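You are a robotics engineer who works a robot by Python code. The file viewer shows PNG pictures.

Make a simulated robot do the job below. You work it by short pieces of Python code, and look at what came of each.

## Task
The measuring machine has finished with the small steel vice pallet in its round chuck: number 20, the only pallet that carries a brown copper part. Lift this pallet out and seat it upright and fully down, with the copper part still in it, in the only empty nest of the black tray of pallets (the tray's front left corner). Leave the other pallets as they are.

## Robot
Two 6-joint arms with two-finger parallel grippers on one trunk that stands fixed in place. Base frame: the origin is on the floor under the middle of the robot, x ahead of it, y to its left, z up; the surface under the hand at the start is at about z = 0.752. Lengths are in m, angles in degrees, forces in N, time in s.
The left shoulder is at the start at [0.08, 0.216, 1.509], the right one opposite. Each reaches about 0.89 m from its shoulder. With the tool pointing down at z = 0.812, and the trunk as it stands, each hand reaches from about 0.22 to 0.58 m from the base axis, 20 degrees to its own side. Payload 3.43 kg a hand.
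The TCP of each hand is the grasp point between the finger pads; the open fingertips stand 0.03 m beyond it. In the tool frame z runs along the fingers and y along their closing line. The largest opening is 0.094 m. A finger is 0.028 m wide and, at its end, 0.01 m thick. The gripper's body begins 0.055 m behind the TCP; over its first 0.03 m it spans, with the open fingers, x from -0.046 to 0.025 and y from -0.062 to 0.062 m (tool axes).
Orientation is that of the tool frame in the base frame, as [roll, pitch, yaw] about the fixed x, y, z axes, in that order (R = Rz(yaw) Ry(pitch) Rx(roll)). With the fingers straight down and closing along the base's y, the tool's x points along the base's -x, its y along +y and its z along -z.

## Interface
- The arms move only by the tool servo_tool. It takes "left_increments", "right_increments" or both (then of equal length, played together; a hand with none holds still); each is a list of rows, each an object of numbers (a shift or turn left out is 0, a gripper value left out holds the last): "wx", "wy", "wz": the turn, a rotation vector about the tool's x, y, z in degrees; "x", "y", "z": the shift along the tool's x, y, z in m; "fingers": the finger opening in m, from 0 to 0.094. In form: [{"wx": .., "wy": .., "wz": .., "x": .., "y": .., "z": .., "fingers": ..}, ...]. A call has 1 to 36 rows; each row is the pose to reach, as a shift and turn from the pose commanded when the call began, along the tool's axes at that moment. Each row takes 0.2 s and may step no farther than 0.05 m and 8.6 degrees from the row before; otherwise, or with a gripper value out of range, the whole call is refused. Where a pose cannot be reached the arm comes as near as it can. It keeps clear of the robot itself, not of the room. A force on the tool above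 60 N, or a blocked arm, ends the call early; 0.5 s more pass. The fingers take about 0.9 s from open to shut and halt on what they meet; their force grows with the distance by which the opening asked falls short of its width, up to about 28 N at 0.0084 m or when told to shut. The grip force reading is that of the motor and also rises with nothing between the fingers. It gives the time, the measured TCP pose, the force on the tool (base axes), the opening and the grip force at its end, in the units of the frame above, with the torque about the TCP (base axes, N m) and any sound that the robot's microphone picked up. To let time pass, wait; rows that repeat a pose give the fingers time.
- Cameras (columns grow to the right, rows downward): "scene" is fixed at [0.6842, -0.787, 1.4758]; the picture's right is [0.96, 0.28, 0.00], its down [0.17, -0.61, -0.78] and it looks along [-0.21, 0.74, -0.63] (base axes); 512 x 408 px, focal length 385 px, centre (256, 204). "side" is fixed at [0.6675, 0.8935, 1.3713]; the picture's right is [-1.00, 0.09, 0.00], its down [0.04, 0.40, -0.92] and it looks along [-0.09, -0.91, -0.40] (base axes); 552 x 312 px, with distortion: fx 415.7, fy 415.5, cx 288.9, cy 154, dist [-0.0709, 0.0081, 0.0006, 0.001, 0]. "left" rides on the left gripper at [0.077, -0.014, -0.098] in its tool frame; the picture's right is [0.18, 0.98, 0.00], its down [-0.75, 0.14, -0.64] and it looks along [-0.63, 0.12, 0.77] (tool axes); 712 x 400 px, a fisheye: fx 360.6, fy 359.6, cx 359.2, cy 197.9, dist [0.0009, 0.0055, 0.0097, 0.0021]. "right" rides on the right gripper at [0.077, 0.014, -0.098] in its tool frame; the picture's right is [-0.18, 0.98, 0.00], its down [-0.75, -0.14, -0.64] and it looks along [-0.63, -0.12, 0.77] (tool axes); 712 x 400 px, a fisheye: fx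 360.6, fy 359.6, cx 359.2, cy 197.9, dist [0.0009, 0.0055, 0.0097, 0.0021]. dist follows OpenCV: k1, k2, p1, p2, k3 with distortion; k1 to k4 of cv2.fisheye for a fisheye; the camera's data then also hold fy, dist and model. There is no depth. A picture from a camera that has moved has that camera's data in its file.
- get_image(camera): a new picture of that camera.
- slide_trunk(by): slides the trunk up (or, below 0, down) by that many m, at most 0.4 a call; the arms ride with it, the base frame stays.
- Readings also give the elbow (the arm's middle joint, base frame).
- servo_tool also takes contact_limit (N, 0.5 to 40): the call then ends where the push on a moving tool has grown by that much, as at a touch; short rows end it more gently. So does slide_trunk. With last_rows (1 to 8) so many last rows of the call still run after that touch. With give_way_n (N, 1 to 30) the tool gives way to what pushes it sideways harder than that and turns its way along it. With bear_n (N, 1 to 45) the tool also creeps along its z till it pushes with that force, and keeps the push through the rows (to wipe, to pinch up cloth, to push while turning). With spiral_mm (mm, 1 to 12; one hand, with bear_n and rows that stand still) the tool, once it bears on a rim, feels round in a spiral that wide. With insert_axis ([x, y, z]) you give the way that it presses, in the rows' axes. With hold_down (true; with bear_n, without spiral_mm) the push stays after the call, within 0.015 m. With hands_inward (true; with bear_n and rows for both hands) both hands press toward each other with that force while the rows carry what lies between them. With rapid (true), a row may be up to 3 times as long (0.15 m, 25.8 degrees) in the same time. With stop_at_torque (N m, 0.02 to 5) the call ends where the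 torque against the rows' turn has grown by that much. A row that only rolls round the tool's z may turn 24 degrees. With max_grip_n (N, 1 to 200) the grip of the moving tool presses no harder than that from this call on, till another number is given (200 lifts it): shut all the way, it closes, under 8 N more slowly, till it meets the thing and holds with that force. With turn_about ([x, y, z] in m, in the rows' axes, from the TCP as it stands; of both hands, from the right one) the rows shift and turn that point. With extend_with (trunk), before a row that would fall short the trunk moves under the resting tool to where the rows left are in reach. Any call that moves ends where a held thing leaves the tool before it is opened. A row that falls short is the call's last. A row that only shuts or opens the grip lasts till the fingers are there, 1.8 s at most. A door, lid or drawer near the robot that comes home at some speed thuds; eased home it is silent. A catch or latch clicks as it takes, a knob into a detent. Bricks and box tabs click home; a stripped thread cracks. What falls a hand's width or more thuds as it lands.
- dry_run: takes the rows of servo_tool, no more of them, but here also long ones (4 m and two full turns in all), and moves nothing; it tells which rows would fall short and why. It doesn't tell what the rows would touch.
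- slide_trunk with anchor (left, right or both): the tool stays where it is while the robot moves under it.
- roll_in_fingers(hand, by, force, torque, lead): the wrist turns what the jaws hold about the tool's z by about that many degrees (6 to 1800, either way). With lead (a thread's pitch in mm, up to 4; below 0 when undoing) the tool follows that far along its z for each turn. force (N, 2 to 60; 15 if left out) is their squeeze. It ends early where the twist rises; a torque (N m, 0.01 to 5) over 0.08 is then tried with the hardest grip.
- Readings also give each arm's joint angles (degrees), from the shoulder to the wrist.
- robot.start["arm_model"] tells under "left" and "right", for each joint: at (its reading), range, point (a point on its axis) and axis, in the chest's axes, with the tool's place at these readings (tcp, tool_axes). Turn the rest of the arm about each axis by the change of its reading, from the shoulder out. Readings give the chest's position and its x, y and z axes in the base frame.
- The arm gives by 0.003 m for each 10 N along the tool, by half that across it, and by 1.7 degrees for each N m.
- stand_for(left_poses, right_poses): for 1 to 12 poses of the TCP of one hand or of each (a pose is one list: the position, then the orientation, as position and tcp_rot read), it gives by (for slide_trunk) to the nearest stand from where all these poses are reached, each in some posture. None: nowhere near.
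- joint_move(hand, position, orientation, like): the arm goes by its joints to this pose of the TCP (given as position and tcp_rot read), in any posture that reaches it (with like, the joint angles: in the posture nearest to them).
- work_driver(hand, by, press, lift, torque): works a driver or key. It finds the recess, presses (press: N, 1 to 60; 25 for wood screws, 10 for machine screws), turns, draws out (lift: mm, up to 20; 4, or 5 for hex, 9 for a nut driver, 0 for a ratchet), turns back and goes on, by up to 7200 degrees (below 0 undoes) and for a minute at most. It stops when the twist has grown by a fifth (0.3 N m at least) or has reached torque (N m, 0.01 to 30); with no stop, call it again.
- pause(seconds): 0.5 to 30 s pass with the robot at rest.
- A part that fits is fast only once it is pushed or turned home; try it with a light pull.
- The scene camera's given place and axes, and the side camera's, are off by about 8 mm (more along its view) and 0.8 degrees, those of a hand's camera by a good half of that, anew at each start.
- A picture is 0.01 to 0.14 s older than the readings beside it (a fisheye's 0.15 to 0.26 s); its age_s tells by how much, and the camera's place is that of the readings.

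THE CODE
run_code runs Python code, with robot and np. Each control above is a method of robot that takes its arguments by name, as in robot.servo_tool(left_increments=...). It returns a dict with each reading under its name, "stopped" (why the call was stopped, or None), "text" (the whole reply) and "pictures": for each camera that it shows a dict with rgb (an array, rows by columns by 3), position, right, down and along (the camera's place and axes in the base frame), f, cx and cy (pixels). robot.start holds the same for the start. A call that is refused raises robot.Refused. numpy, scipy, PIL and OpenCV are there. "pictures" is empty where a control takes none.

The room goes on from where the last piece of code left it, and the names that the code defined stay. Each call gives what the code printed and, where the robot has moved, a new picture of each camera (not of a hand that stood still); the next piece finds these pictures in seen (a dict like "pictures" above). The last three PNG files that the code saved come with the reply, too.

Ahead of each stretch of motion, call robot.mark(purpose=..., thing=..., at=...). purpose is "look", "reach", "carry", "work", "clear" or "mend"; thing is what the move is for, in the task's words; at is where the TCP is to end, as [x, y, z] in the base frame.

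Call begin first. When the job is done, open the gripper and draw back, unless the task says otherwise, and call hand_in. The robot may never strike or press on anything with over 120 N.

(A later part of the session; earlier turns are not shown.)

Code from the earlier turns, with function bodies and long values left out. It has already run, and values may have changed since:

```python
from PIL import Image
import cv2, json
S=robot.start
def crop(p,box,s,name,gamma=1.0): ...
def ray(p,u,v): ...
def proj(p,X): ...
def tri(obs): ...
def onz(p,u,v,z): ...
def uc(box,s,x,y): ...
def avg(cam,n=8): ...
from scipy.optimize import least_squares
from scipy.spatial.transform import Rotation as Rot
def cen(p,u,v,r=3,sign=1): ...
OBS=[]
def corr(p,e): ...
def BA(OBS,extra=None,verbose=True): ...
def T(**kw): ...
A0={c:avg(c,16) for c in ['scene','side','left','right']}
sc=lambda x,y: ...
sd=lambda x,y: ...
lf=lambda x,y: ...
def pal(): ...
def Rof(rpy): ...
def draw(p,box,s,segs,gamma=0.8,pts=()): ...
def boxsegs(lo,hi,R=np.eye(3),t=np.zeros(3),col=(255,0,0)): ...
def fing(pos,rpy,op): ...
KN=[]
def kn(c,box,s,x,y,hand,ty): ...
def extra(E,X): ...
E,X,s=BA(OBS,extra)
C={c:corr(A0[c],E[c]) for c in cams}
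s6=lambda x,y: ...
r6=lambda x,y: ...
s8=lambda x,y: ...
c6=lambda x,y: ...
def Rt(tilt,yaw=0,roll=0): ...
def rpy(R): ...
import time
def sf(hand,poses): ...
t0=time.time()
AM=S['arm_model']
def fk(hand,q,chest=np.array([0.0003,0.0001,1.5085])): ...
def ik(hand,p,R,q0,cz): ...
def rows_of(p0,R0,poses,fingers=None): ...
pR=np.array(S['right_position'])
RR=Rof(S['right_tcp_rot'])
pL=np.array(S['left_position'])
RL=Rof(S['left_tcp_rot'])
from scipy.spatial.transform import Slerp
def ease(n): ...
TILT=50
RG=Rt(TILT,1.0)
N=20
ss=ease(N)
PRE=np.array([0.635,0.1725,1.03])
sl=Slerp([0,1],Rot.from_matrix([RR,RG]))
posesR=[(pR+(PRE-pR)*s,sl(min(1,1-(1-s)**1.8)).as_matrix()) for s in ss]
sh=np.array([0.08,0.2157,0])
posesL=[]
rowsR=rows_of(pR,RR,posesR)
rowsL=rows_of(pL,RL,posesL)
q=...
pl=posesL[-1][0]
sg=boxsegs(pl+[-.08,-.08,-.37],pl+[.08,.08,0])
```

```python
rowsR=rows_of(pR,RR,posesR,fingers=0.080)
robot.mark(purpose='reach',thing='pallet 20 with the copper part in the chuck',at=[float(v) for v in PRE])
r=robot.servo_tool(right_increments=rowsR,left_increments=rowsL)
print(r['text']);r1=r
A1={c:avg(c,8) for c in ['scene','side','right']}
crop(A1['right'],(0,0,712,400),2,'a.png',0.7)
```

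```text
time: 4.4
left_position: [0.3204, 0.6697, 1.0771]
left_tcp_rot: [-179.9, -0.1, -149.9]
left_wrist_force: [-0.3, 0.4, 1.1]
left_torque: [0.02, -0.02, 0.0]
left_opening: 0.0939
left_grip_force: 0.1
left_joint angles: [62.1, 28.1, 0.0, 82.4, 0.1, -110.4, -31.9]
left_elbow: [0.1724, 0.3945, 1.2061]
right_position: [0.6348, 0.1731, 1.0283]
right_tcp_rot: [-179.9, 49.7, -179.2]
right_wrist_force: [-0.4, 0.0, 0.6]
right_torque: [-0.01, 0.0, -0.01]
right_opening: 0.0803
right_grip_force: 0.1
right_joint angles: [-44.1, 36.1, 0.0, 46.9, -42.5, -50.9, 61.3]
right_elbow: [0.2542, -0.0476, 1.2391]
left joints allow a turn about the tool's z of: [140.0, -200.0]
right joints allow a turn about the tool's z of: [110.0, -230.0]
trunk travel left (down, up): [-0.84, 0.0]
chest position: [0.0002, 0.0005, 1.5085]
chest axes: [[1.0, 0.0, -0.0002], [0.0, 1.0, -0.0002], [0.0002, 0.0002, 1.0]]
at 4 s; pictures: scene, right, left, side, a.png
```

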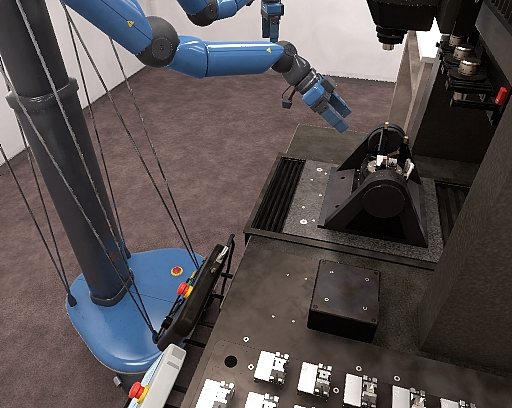

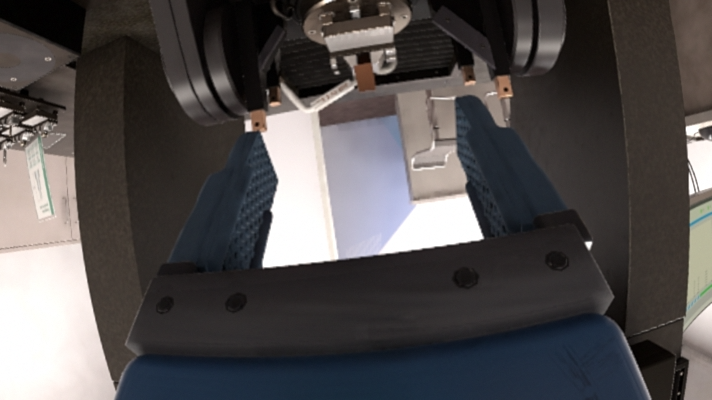

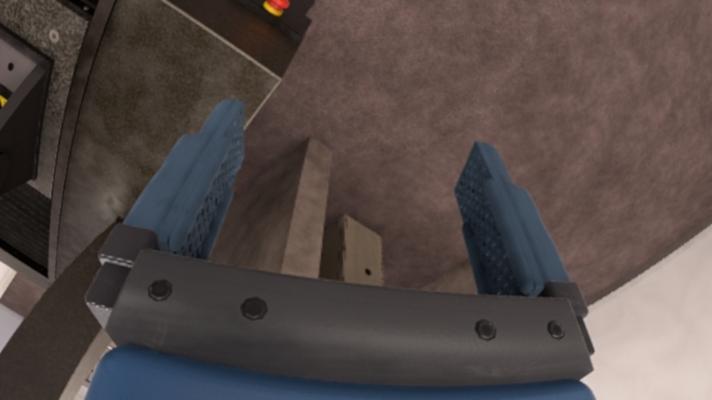

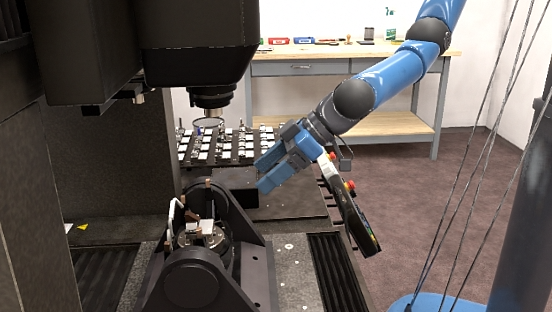

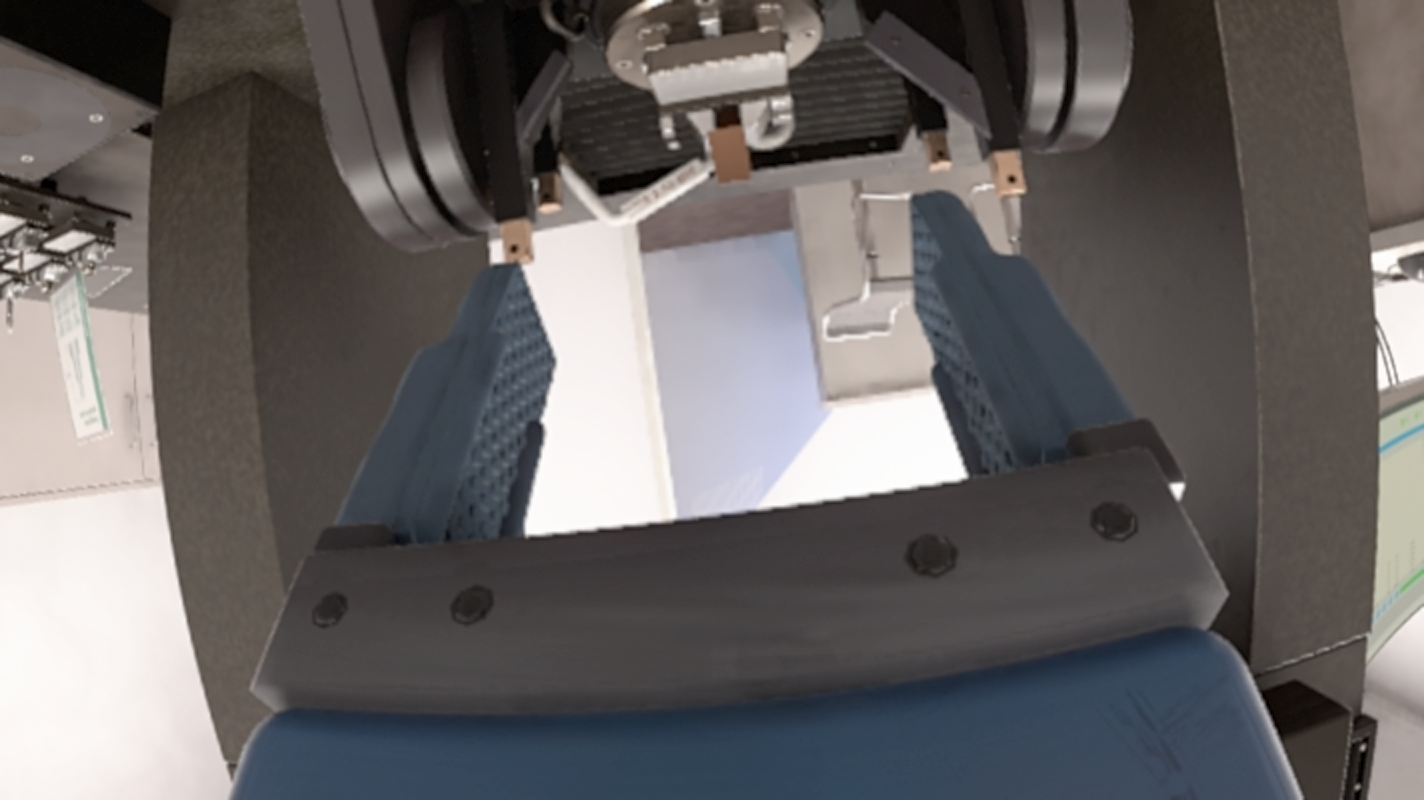

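```python
cl=corr(seen['left'],E['left'])
for z in (0.4,0.5,0.6,0.7): print(onz(cl,278,4,z))
print('granite corner',tri([(cl,281,79),(C['scene'],298.5,124)]))
PC=np.array([0.7803,0.1737,0.9063])
def palsegs(c,yaw,w=0.027,h=0.011,col=(255,0,0)):
    return boxsegs((-w,-w,-h),(w,w,0),Rot.from_euler('z',yaw,degrees=True).as_matrix(),np.array(c),col)
cr=corr(A1['right'],E['right'])
Image.fromarray(np.vstack([draw(cr,(290,0,430,100),8,palsegs(PC,1)),draw(cr,(290,0,430,100),8,[])])).save('a.png')
```

```text
[0.4671 0.5652 0.4   ]
[0.4408 0.572  0.5   ]
[0.4144 0.5789 0.6   ]
[0.3881 0.5858 0.7   ]
granite corner (array([0.4566, 0.6495, 0.7355]), [0.0008, 0.0008])
at 4 s; pictures: a.png
```

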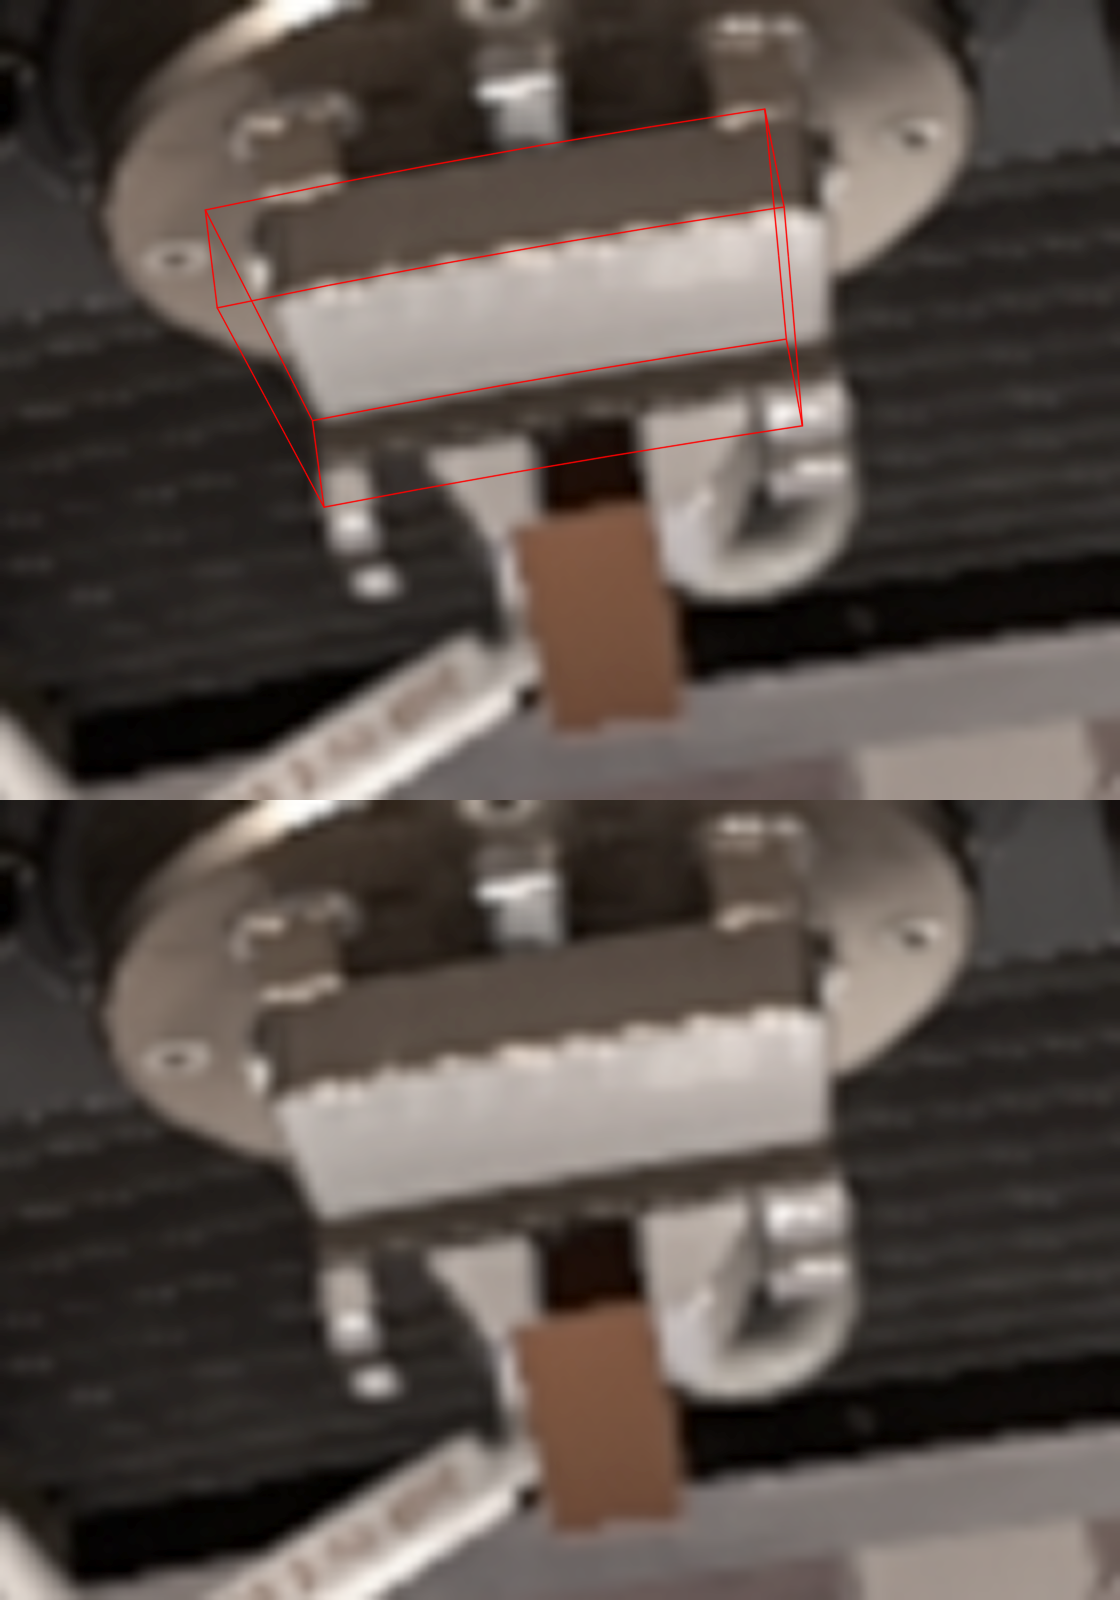

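```python
robot.mark(purpose='reach',thing='pallet 20 with the copper part in the chuck',at=[float(v) for v in PRE])
r=robot.slide_trunk(by=-0.33,anchor='right')
print(r['text']);r2=r
A2={c:avg(c,12) for c in ['scene','side','right']}
F2=fing(r['right_position'],r['right_tcp_rot'],r['right_opening'])
a=np.hstack([draw(corr(A2['scene'],E['scene']),(310,90,360,140),14,F2),draw(corr(A2['side'],E['side']),(245,148,295,198),14,F2)])
Image.fromarray(a).save('a.png')
Image.fromarray(draw(corr(A2['right'],E['right']),(230,0,530,200),5,F2)).save('b.png')
```

```text
time: 9.7
left_position: [0.321, 0.6695, 0.747]
left_tcp_rot: [-179.9, -0.1, -149.9]
left_wrist_force: [0.3, -0.5, 0.4]
left_torque: [0.0, 0.03, 0.01]
left_opening: 0.0939
left_grip_force: 0.2
left_joint angles: [62.1, 28.1, 0.0, 82.3, 0.1, -110.4, -31.9]
left_elbow: [0.1772, 0.3984, 0.8775]
right_position: [0.6348, 0.1726, 1.0293]
right_tcp_rot: [-179.9, 49.6, -179.1]
right_wrist_force: [1.0, 1.2, -0.6]
right_torque: [0.01, 0.02, 0.02]
right_opening: 0.0803
right_grip_force: 0.0
right_joint angles: [-44.0, 49.1, 0.0, 84.5, -31.5, -92.4, 29.7]
right_elbow: [0.2935, -0.0071, 0.9704]
trunk travel left (down, up): [-0.51, 0.33]
chest position: [0.0008, -0.0001, 1.1798]
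chest axes: [[1.0, 0.0, -0.0003], [0.0, 1.0, -0.0003], [0.0003, 0.0003, 1.0]]
at 10 s; pictures: scene, left, side, a.png, b.png
```

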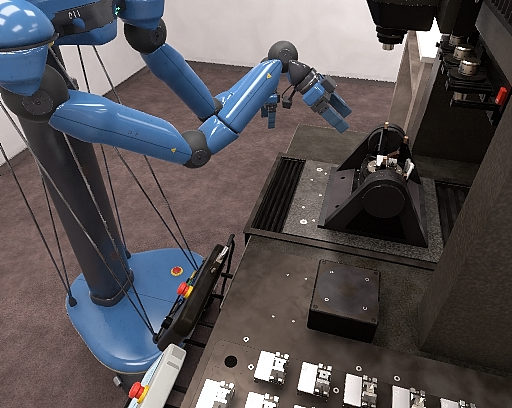

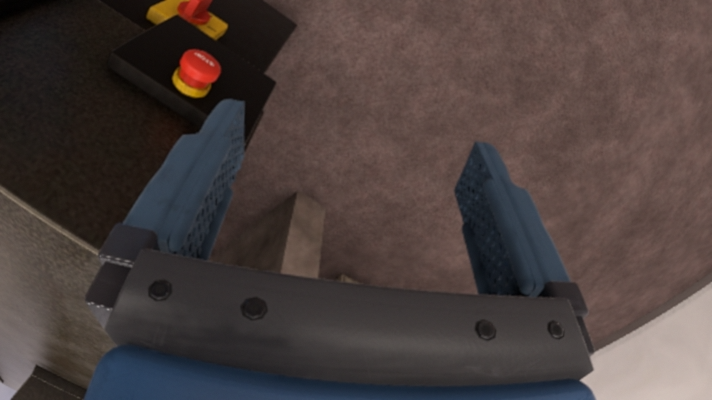

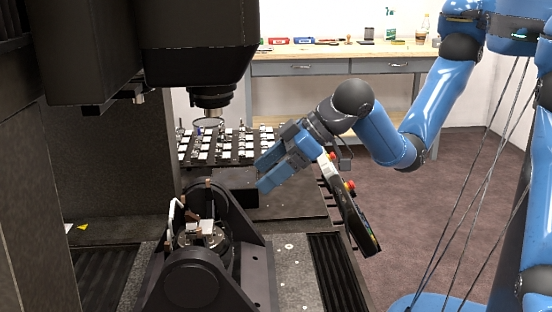

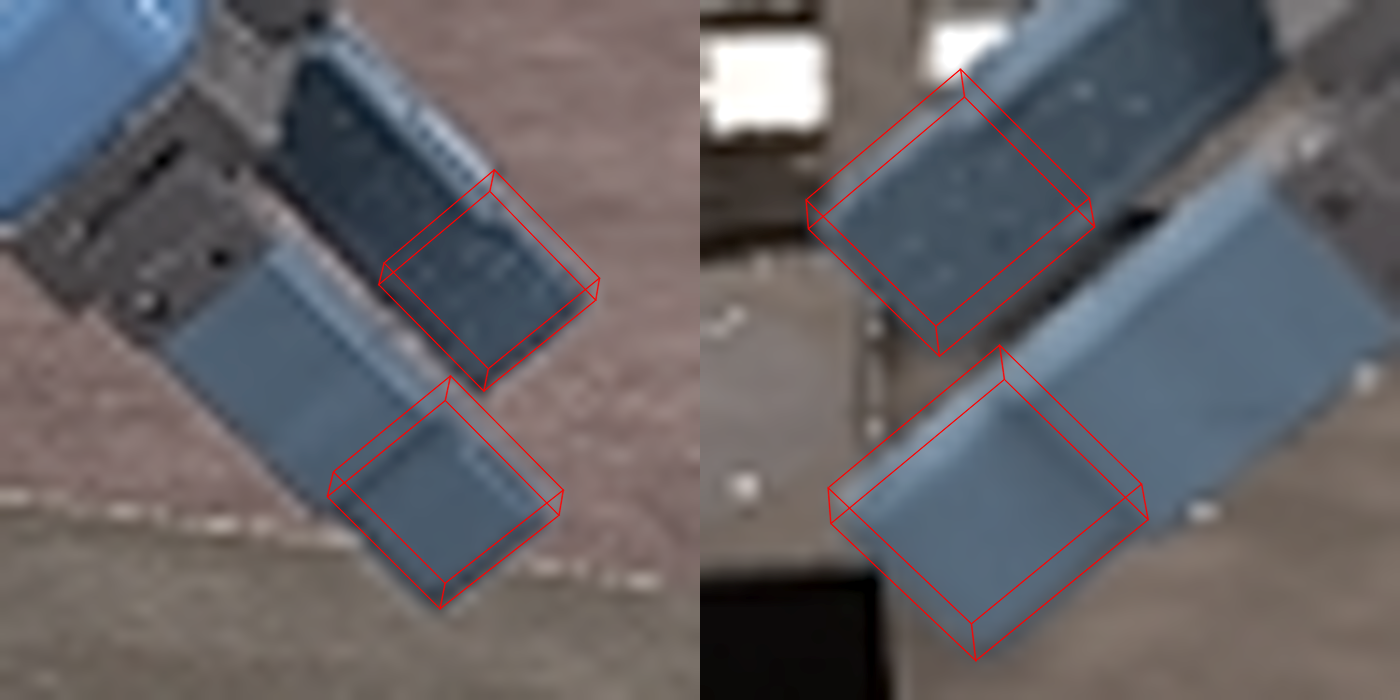

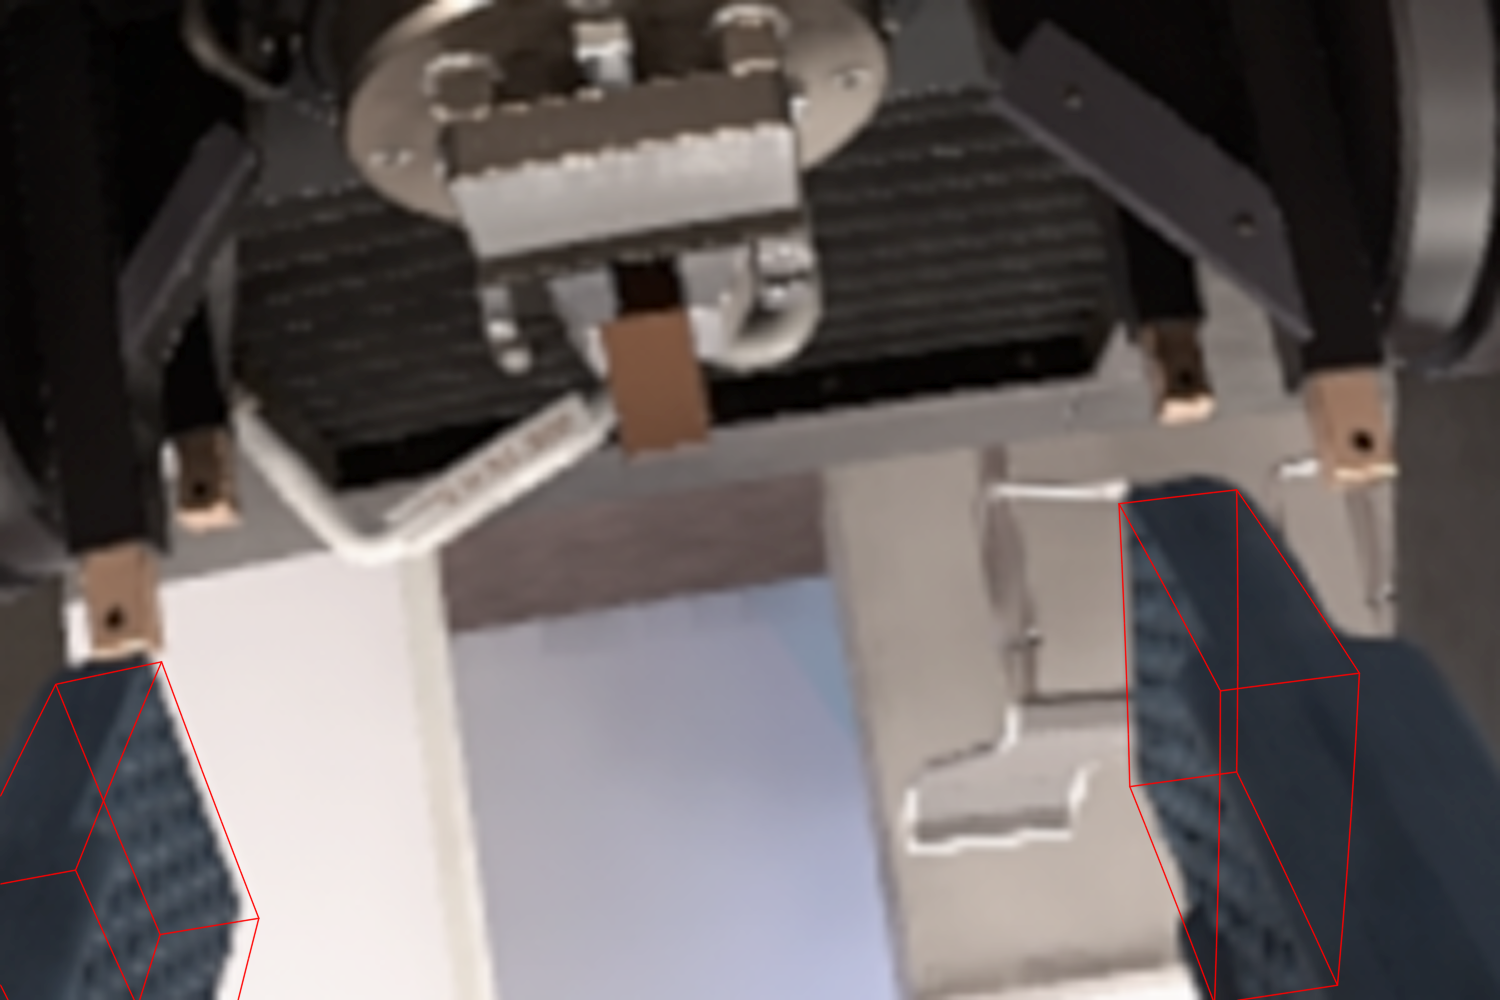

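```python
OBS2=list(OBS)
def add(c,p,n,box,s,x,y): OBS2.append((c,p,n,*uc(box,s,x,y)))
for n,a,b,c_,d in [('F-y',(297,465),(732,300),(208,418),(447,180)),('F+y',(303,265),(700,545),(578,492),(790,125)),('B-y',(487,490),(513,308),(290,605),(478,260)),('B+y',(490,285),None,(655,685),(798,207))]:
    add('scene',A0['scene'],n,(360,140),18,*a)
    if b: add('side',A0['side'],n,(168,200),16,*b)
    add('left',A0['left'],n,(50,175),12,*c_); add('right',A2['right'],n,(230,0),5,*d)
for n,a,b,d in [('p-',(1155,473),(624,540),(125,650)),('p+',(1160,370),(597,687),(1357,470)),('pb-',(1214,525),(549,589),(208,517)),('pb+',(1218,412),(501,728),(1187,407))]:
    add('scene',A0['scene'],n,(0,0),3,*a);add('side',A0['side'],n,(0,0),3,*b);add('right',A2['right'],n,(230,0),5,*d)
t2=np.array(r2['right_position']);R2=Rof(r2['right_tcp_rot'])
KN+= [('scene',A2['scene'],*uc((310,90),14,500,565),t2,R2,-.0495),('scene',A2['scene'],*uc((310,90),14,541,351),t2,R2,.040),
      ('side',A2['side'],*uc((245,148),14,905-700,597),t2,R2,.0495),('side',A2['side'],*uc((245,148),14,877-700,298),t2,R2,-.040)]
scr=[cen(A0['right'],*uc((0,0),2,x,y),r=rr,sign=-1) for (x,y),rr in zip([(329,609),(472,605),(931,554),(1113,521)],(11,12,14,13))]
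print(scr)
tips=[uc((230,0),5,150,660),uc((230,0),5,1128,490),uc((230,0),5,242,905),uc((230,0),5,1137,765)]
def symres(e):
    p=corr(A2['right'],e);out=[]
    def tr(uv):
        o,d=ray(p,*uv);return R2.T@(o-t2),R2.T@d
    pts=[]
    for a,b,sg in [(scr[0],scr[3],0.0002),(scr[1],scr[2],0.0002),(tips[0],tips[1],0.0006),(tips[2],tips[3],0.0008)]:
        o1,d1=tr(a);o2,d2=tr(b);m=np.array([1,-1,1]);o2=o2*m;d2=d2*m
        pts.append((o1,d1,o2,d2,sg))
    return pts
def extra2(E,X):
    r=extra(E,X)
    P_=symres(E['right'])
    for i,(o1,d1,o2,d2,sg) in enumerate(P_):
        if i<2: f=lambda o,d:o+d*(0.025-o[0])/d[0]
        else: f=lambda o,d:o+d*(0.030-o[2])/d[2]
        dd=f(o1,d1)-f(o2,d2)
        r+=[dd[0]/sg,dd[1]/0.0008,dd[2]/sg]
    return r
E2,X2,s=BA(OBS2,extra2)
print(np.round(extra2(E2,X2),1))
for i,(o1,d1,o2,d2,sg) in enumerate(symres(E2['right'])):
    f=(lambda o,d:o+d*(0.025-o[0])/d[0]) if i<2 else (lambda o,d:o+d*(0.030-o[2])/d[2])
    print(f(o1,d1).round(4),f(o2,d2).round(4))
for o,rr in zip(OBS2,s.fun[:2*len(OBS2)].reshape(-1,2)*.35):
    if np.hypot(*rr)>0.6: print(o[0],o[2],rr.round(1))
```

```text
[(np.float64(165.51240238860817), np.float64(303.16972898484147)), (np.float64(236.03261046648453), np.float64(300.95527035099474)), (np.float64(465.2607331895707), np.float64(276.94550088218)), (np.float64(555.8719985285264), np.float64(260.02473078723835))]
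rms px 0.18196904327290037
scene [-2.  -7.1  3.5] [0.09 0.16 0.06]
side [-0.8 -2.2  1.6] [-0.11  0.25  0.25]
left [ 0.1  2.4 -1.4] [-0.23  0.09 -0.1 ]
right [ 0.2  1.3 -3.9] [0.08 0.64 0.05]
B+y [0.7808 0.2    0.9078]
B-y [0.7812 0.1466 0.9076]
F+y [0.7531 0.1993 0.9066]
F-y [0.753  0.1471 0.9064]
b1 [0.5862 0.0432 0.7505]
b2 [0.5899 0.3191 0.7506]
hole [ 0.5297 -0.427   0.783 ]
p+ [0.7648 0.2763 0.9685]
p- [0.7644 0.0861 0.9675]
pb+ [0.8248 0.2675 0.9376]
pb- [0.8214 0.0839 0.9298]
r1 [ 0.5696 -0.4272  0.783 ]
r2 [ 0.7294 -0.427   0.783 ]
s1 [0.6125 0.0567 0.7506]
s2 [0.5742 0.1065 0.7506]
s3 [0.6138 0.1794 0.7505]
s4 [0.5749 0.2537 0.7506]
s5 [0.6138 0.3027 0.7505]
t0 [ 0.5377 -0.3551  0.7505]
t1 [ 0.5843 -0.1598  0.7505]
t2 [ 0.629  -0.1597  0.7505]
t3 [ 0.5789 -0.2849  0.7505]
t4 [ 0.624  -0.2848  0.7506]
t5 [ 0.7695 -0.3554  0.7506]
t6 [ 0.8419 -0.3554  0.7505]
[ 0.6 -0.4  0.1  0.9 -0.  -0.1  0.1 -0.2  0.1  0.4 -0.2 -0.  -0.2 -0.
 -0.4 -0.1 -0.3 -0.  -0.5  0.1 -0.5  0.  -0.1  0.9  0.   0.1  0.7 -1.2
  0.2  0.  -0.5 -0.2  0. ]
[ 0.025  -0.0408 -0.0628] [ 0.025  -0.0408 -0.063 ]
[ 0.025  -0.0224 -0.0629] [ 0.025  -0.0225 -0.0631]
[ 0.0145 -0.0412  0.03  ] [ 0.0152 -0.0414  0.03  ]
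[-0.0124 -0.0414  0.03  ] [-0.012  -0.0413  0.03  ]
scene F-y [-0.3 -0.6]
left F-y [ 0.8 -0.1]
scene F+y [0.2 0.6]
scene B-y [ 0.1 -0.6]
at 10 s; pictures: none, as the robot has not moved
```

```python
E=E2
last=r2
def cur(): return np.array(last['right_position']),Rof(last['right_tcp_rot'])
def line(p1,R1,n,fingers=None,hold=0,**kw):
    global last
    p0,R0=cur();sl=Slerp([0,1],Rot.from_matrix([R0,R1]))
    ps=[(p0+(np.array(p1)-p0)*s,sl(min(s,1)).as_matrix()) for s in ease(n)]
    ps+=[ps[-1]]*hold
    last=robot.servo_tool(right_increments=rows_of(p0,R0,ps,fingers),**kw)
    show(last);return last
def show(r):
    print('stopped:',r['stopped'])
    print('\n'.join(l for l in r['text'].split('\n') if not l.startswith(('left','chest axes'))))
RG=Rt(50,0)
P1=[0.722,0.1733,0.960]
robot.mark(purpose='reach',thing='pallet 20 with the copper part in the chuck',at=[0.767,0.1733,0.9245])
r3=line(P1,RG,8)
time.sleep(0.4)
A3={c:avg(c,12) for c in ['scene','side','right']}
PC=np.array([0.780,0.1733,0.9065])
cr=corr(A3['right'],E['right'])
print(proj(cr,PC))
u,v=proj(cr,PC)[0].astype(int);bx=(u-95,max(0,v-65),u+95,max(0,v-65)+130)
Image.fromarray(draw(cr,bx,8,palsegs(PC,0))).save('a.png');Image.fromarray(draw(cr,bx,8,[],0.7)).save('b.png');print(bx)
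```

```text
stopped: None
time: 11.6
right_position: [0.7213, 0.174, 0.9605]
right_tcp_rot: [179.9, 50.6, -179.9]
right_wrist_force: [0.3, -0.3, 0.4]
right_torque: [0.0, -0.04, 0.01]
right_opening: 0.0803
right_grip_force: 0.0
right_joint angles: [-38.7, 53.7, 0.0, 60.3, -30.2, -73.0, 36.6]
right_elbow: [0.325, -0.0194, 0.9974]
right joints allow a turn about the tool's z of: [130.0, -200.0]
trunk travel left (down, up): [-0.51, 0.33]
chest position: [0.0009, -0.0002, 1.1798]
[[355.99261342  92.6603121 ]]
(np.int64(260), np.int64(27), np.int64(450), np.int64(157))
at 12 s; pictures: scene, right, side, a.png, b.png
```

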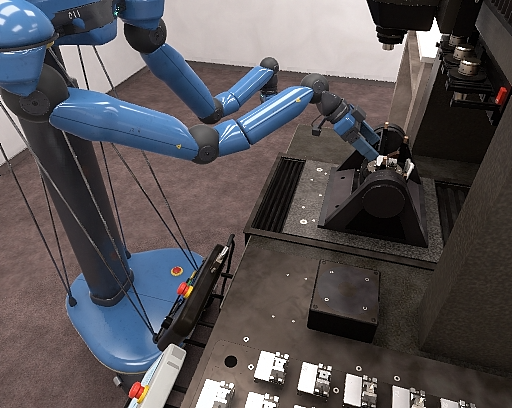

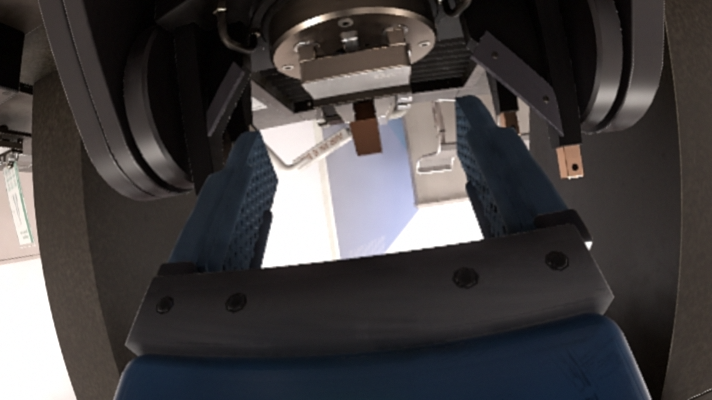

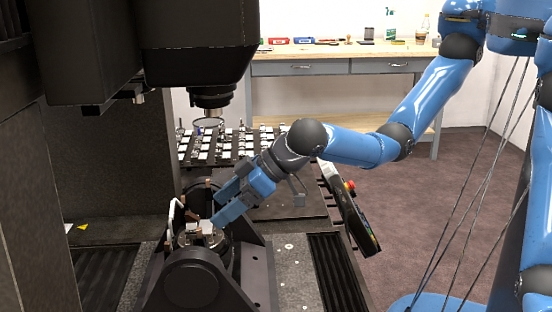

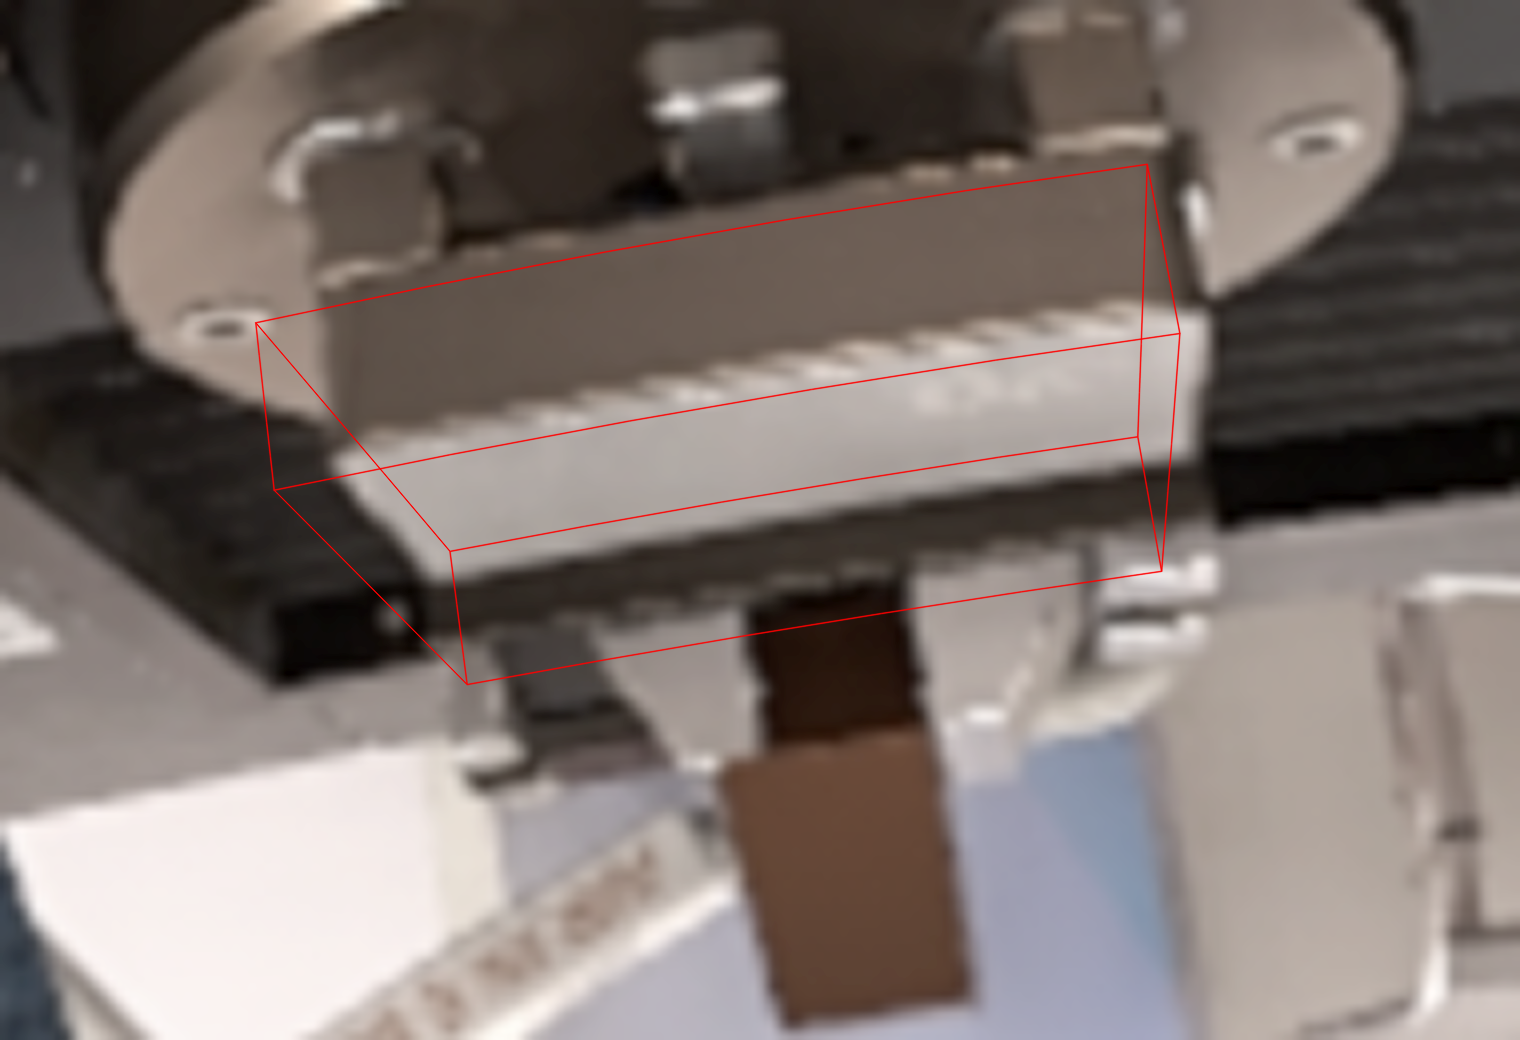

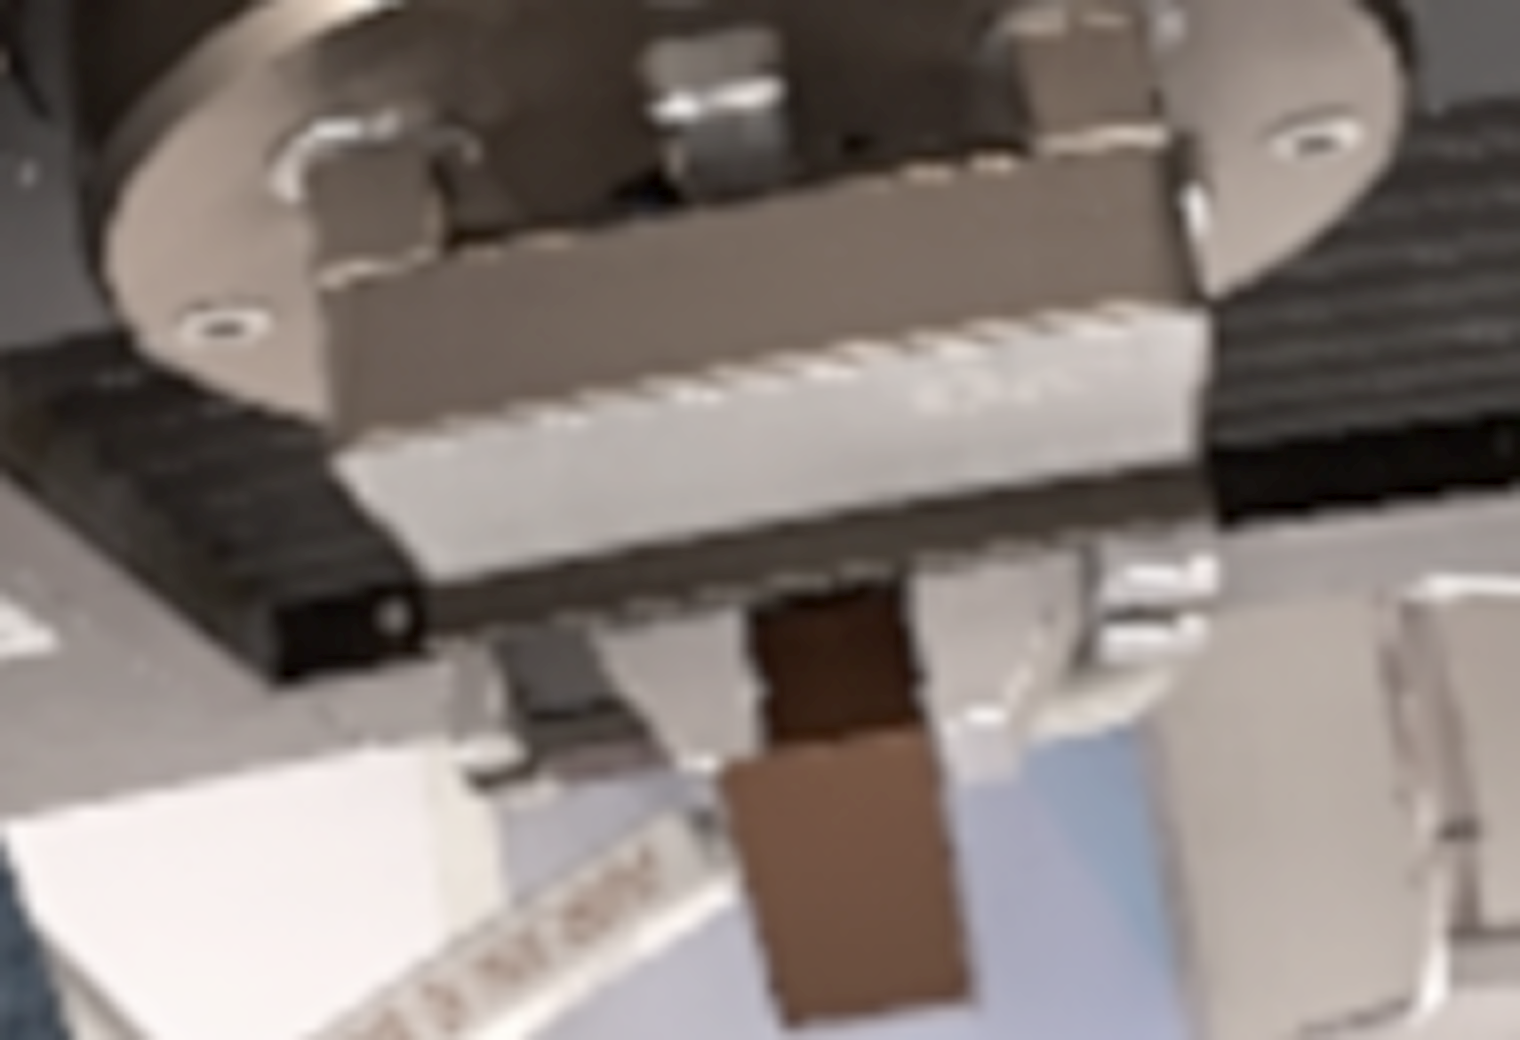

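```python
for i in range(4):
    r=robot.get_image(camera='right');p=r['pictures']['right']
    g=lambda im:cv2.cvtColor(im[0:160,250:460],cv2.COLOR_RGB2GRAY).astype(np.float32)
    print(r.get('time'),p['age_s'],p['position'],np.round(cv2.phaseCorrelate(g(A3['right']['rgb']),g(p['rgb']))[0],2))
print(r['text'])
q3=lambda x,y:uc((260,27),8,x,y)
q2=lambda x,y:uc((230,0),5,x,y)
q1=lambda x,y:uc((290,0),8,x,y)
c1=corr(A1['right'],E['right']);c2=corr(A2['right'],E['right']);c3=cr
for n,a,b,c_,z in [('F-y',(272,299),(447,180),(328,460),0.906),('F+y',(826,213),(792,125),(1208,312),0.906),('B-y',(322,420),(478,260),(432,582),0.906),('B+y',(829,338),(798,207),(1200,455),0.906),('screw-',(175,259),(390,158),(227,327),0.886),('screw+',(914,137),(850,77),(1318,141),0.886)]:
    print(n,onz(c1,*q1(*a),z),onz(c2,*q2(*b),z),onz(c3,*q3(*c_),z),tri([(c2,*q2(*b)),(c3,*q3(*c_))]))
F3=fing(r3['right_position'],r3['right_tcp_rot'],r3['right_opening'])+palsegs(PC,0,col=(0,255,0))
a=np.hstack([draw(corr(A3['scene'],E['scene']),(355,130,405,180),14,F3),draw(corr(A3['side'],E['side']),(182,196,232,246),14,F3)])
Image.fromarray(a).save('a.png')
```

```text
None 0.235 [0.5962 0.186  0.9616] [ 0.   -0.01]
None 0.235 [0.5962 0.186  0.9616] [-0.  0.]
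None 0.235 [0.5962 0.186  0.9616] [-0.02  0.01]
None 0.235 [0.5962 0.186  0.9616] [-0. -0.]
taken
F-y [0.7545 0.1514 0.906 ] [0.7533 0.1472 0.906 ] [0.7511 0.1502 0.906 ] (array([0.7644, 0.1464, 0.9007]), [0.0009, 0.0009])
F+y [0.7557 0.2043 0.906 ] [0.7545 0.1996 0.906 ] [0.7514 0.202  0.906 ] (array([0.7569, 0.2012, 0.9044]), [0.0014, 0.0014])
B-y [0.7847 0.1509 0.906 ] [0.7847 0.1462 0.906 ] [0.7799 0.1499 0.906 ] (array([0.7997, 0.1451, 0.8995]), [0.001, 0.001])
B+y [0.7848 0.2044 0.906 ] [0.7849 0.2    0.906 ] [0.7797 0.2025 0.906 ] (array([0.7908, 0.2019, 0.9029]), [0.0015, 0.0015])
screw- [0.7795 0.1384 0.886 ] [0.7793 0.1343 0.886 ] [0.7753 0.1387 0.886 ] (array([0.8021, 0.131 , 0.8742]), [0.0008, 0.0008])
screw+ [0.7797 0.2168 0.886 ] [0.7783 0.2123 0.886 ] [0.7755 0.214  0.886 ] (array([0.7794, 0.2135, 0.8848]), [0.0011, 0.0011])
at 12 s; pictures: a.png
```

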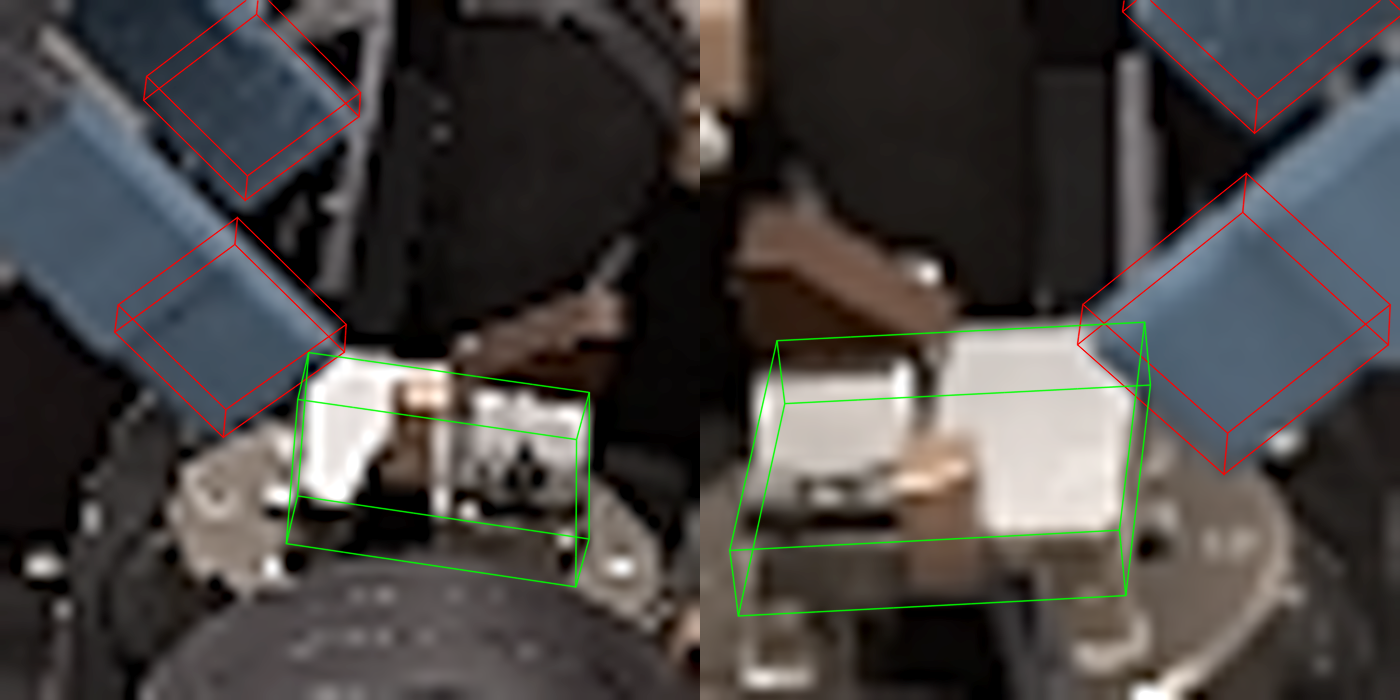

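```python
def ease(n):
    t=np.arange(1,n+1)/n; t=1-(1-t)**1.35; return t*t*(3-2*t)
G=[0.767,0.1757,0.922]
robot.mark(purpose='reach',thing='pallet 20 with the copper part in the chuck',at=G)
r4=line(G,cur()[1],8)
A4={c:avg(c,12) for c in ['scene','side','right']}
PC=np.array([0.780,0.1757,0.906])
cr=corr(A4['right'],E['right'])
F4=fing(r4['right_position'],r4['right_tcp_rot'],r4['right_opening'])+palsegs(PC,0,0.026,col=(0,255,0))
Image.fromarray(draw(cr,(220,40,520,240),5,F4,0.7)).save('a.png')
a=np.hstack([draw(corr(A4['scene'],E['scene']),(360,130,410,180),14,F4),draw(corr(A4['side'],E['side']),(177,200,227,250),14,F4)])
Image.fromarray(a).save('b.png')
```

```text
stopped: None
time: 13.5
right_position: [0.7675, 0.1741, 0.9216]
right_tcp_rot: [-180.0, 50.6, -179.8]
right_wrist_force: [0.3, -0.1, -0.6]
right_torque: [0.01, -0.01, -0.01]
right_opening: 0.0803
right_grip_force: 0.1
right_joint angles: [-36.3, 62.0, 0.0, 36.6, -32.2, -58.5, 43.1]
right_elbow: [0.3519, -0.0186, 1.0438]
right joints allow a turn about the tool's z of: [130.0, -210.0]
trunk travel left (down, up): [-0.51, 0.33]
chest position: [0.0007, -0.0001, 1.1798]
at 14 s; pictures: scene, right, side, a.png, b.png
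```

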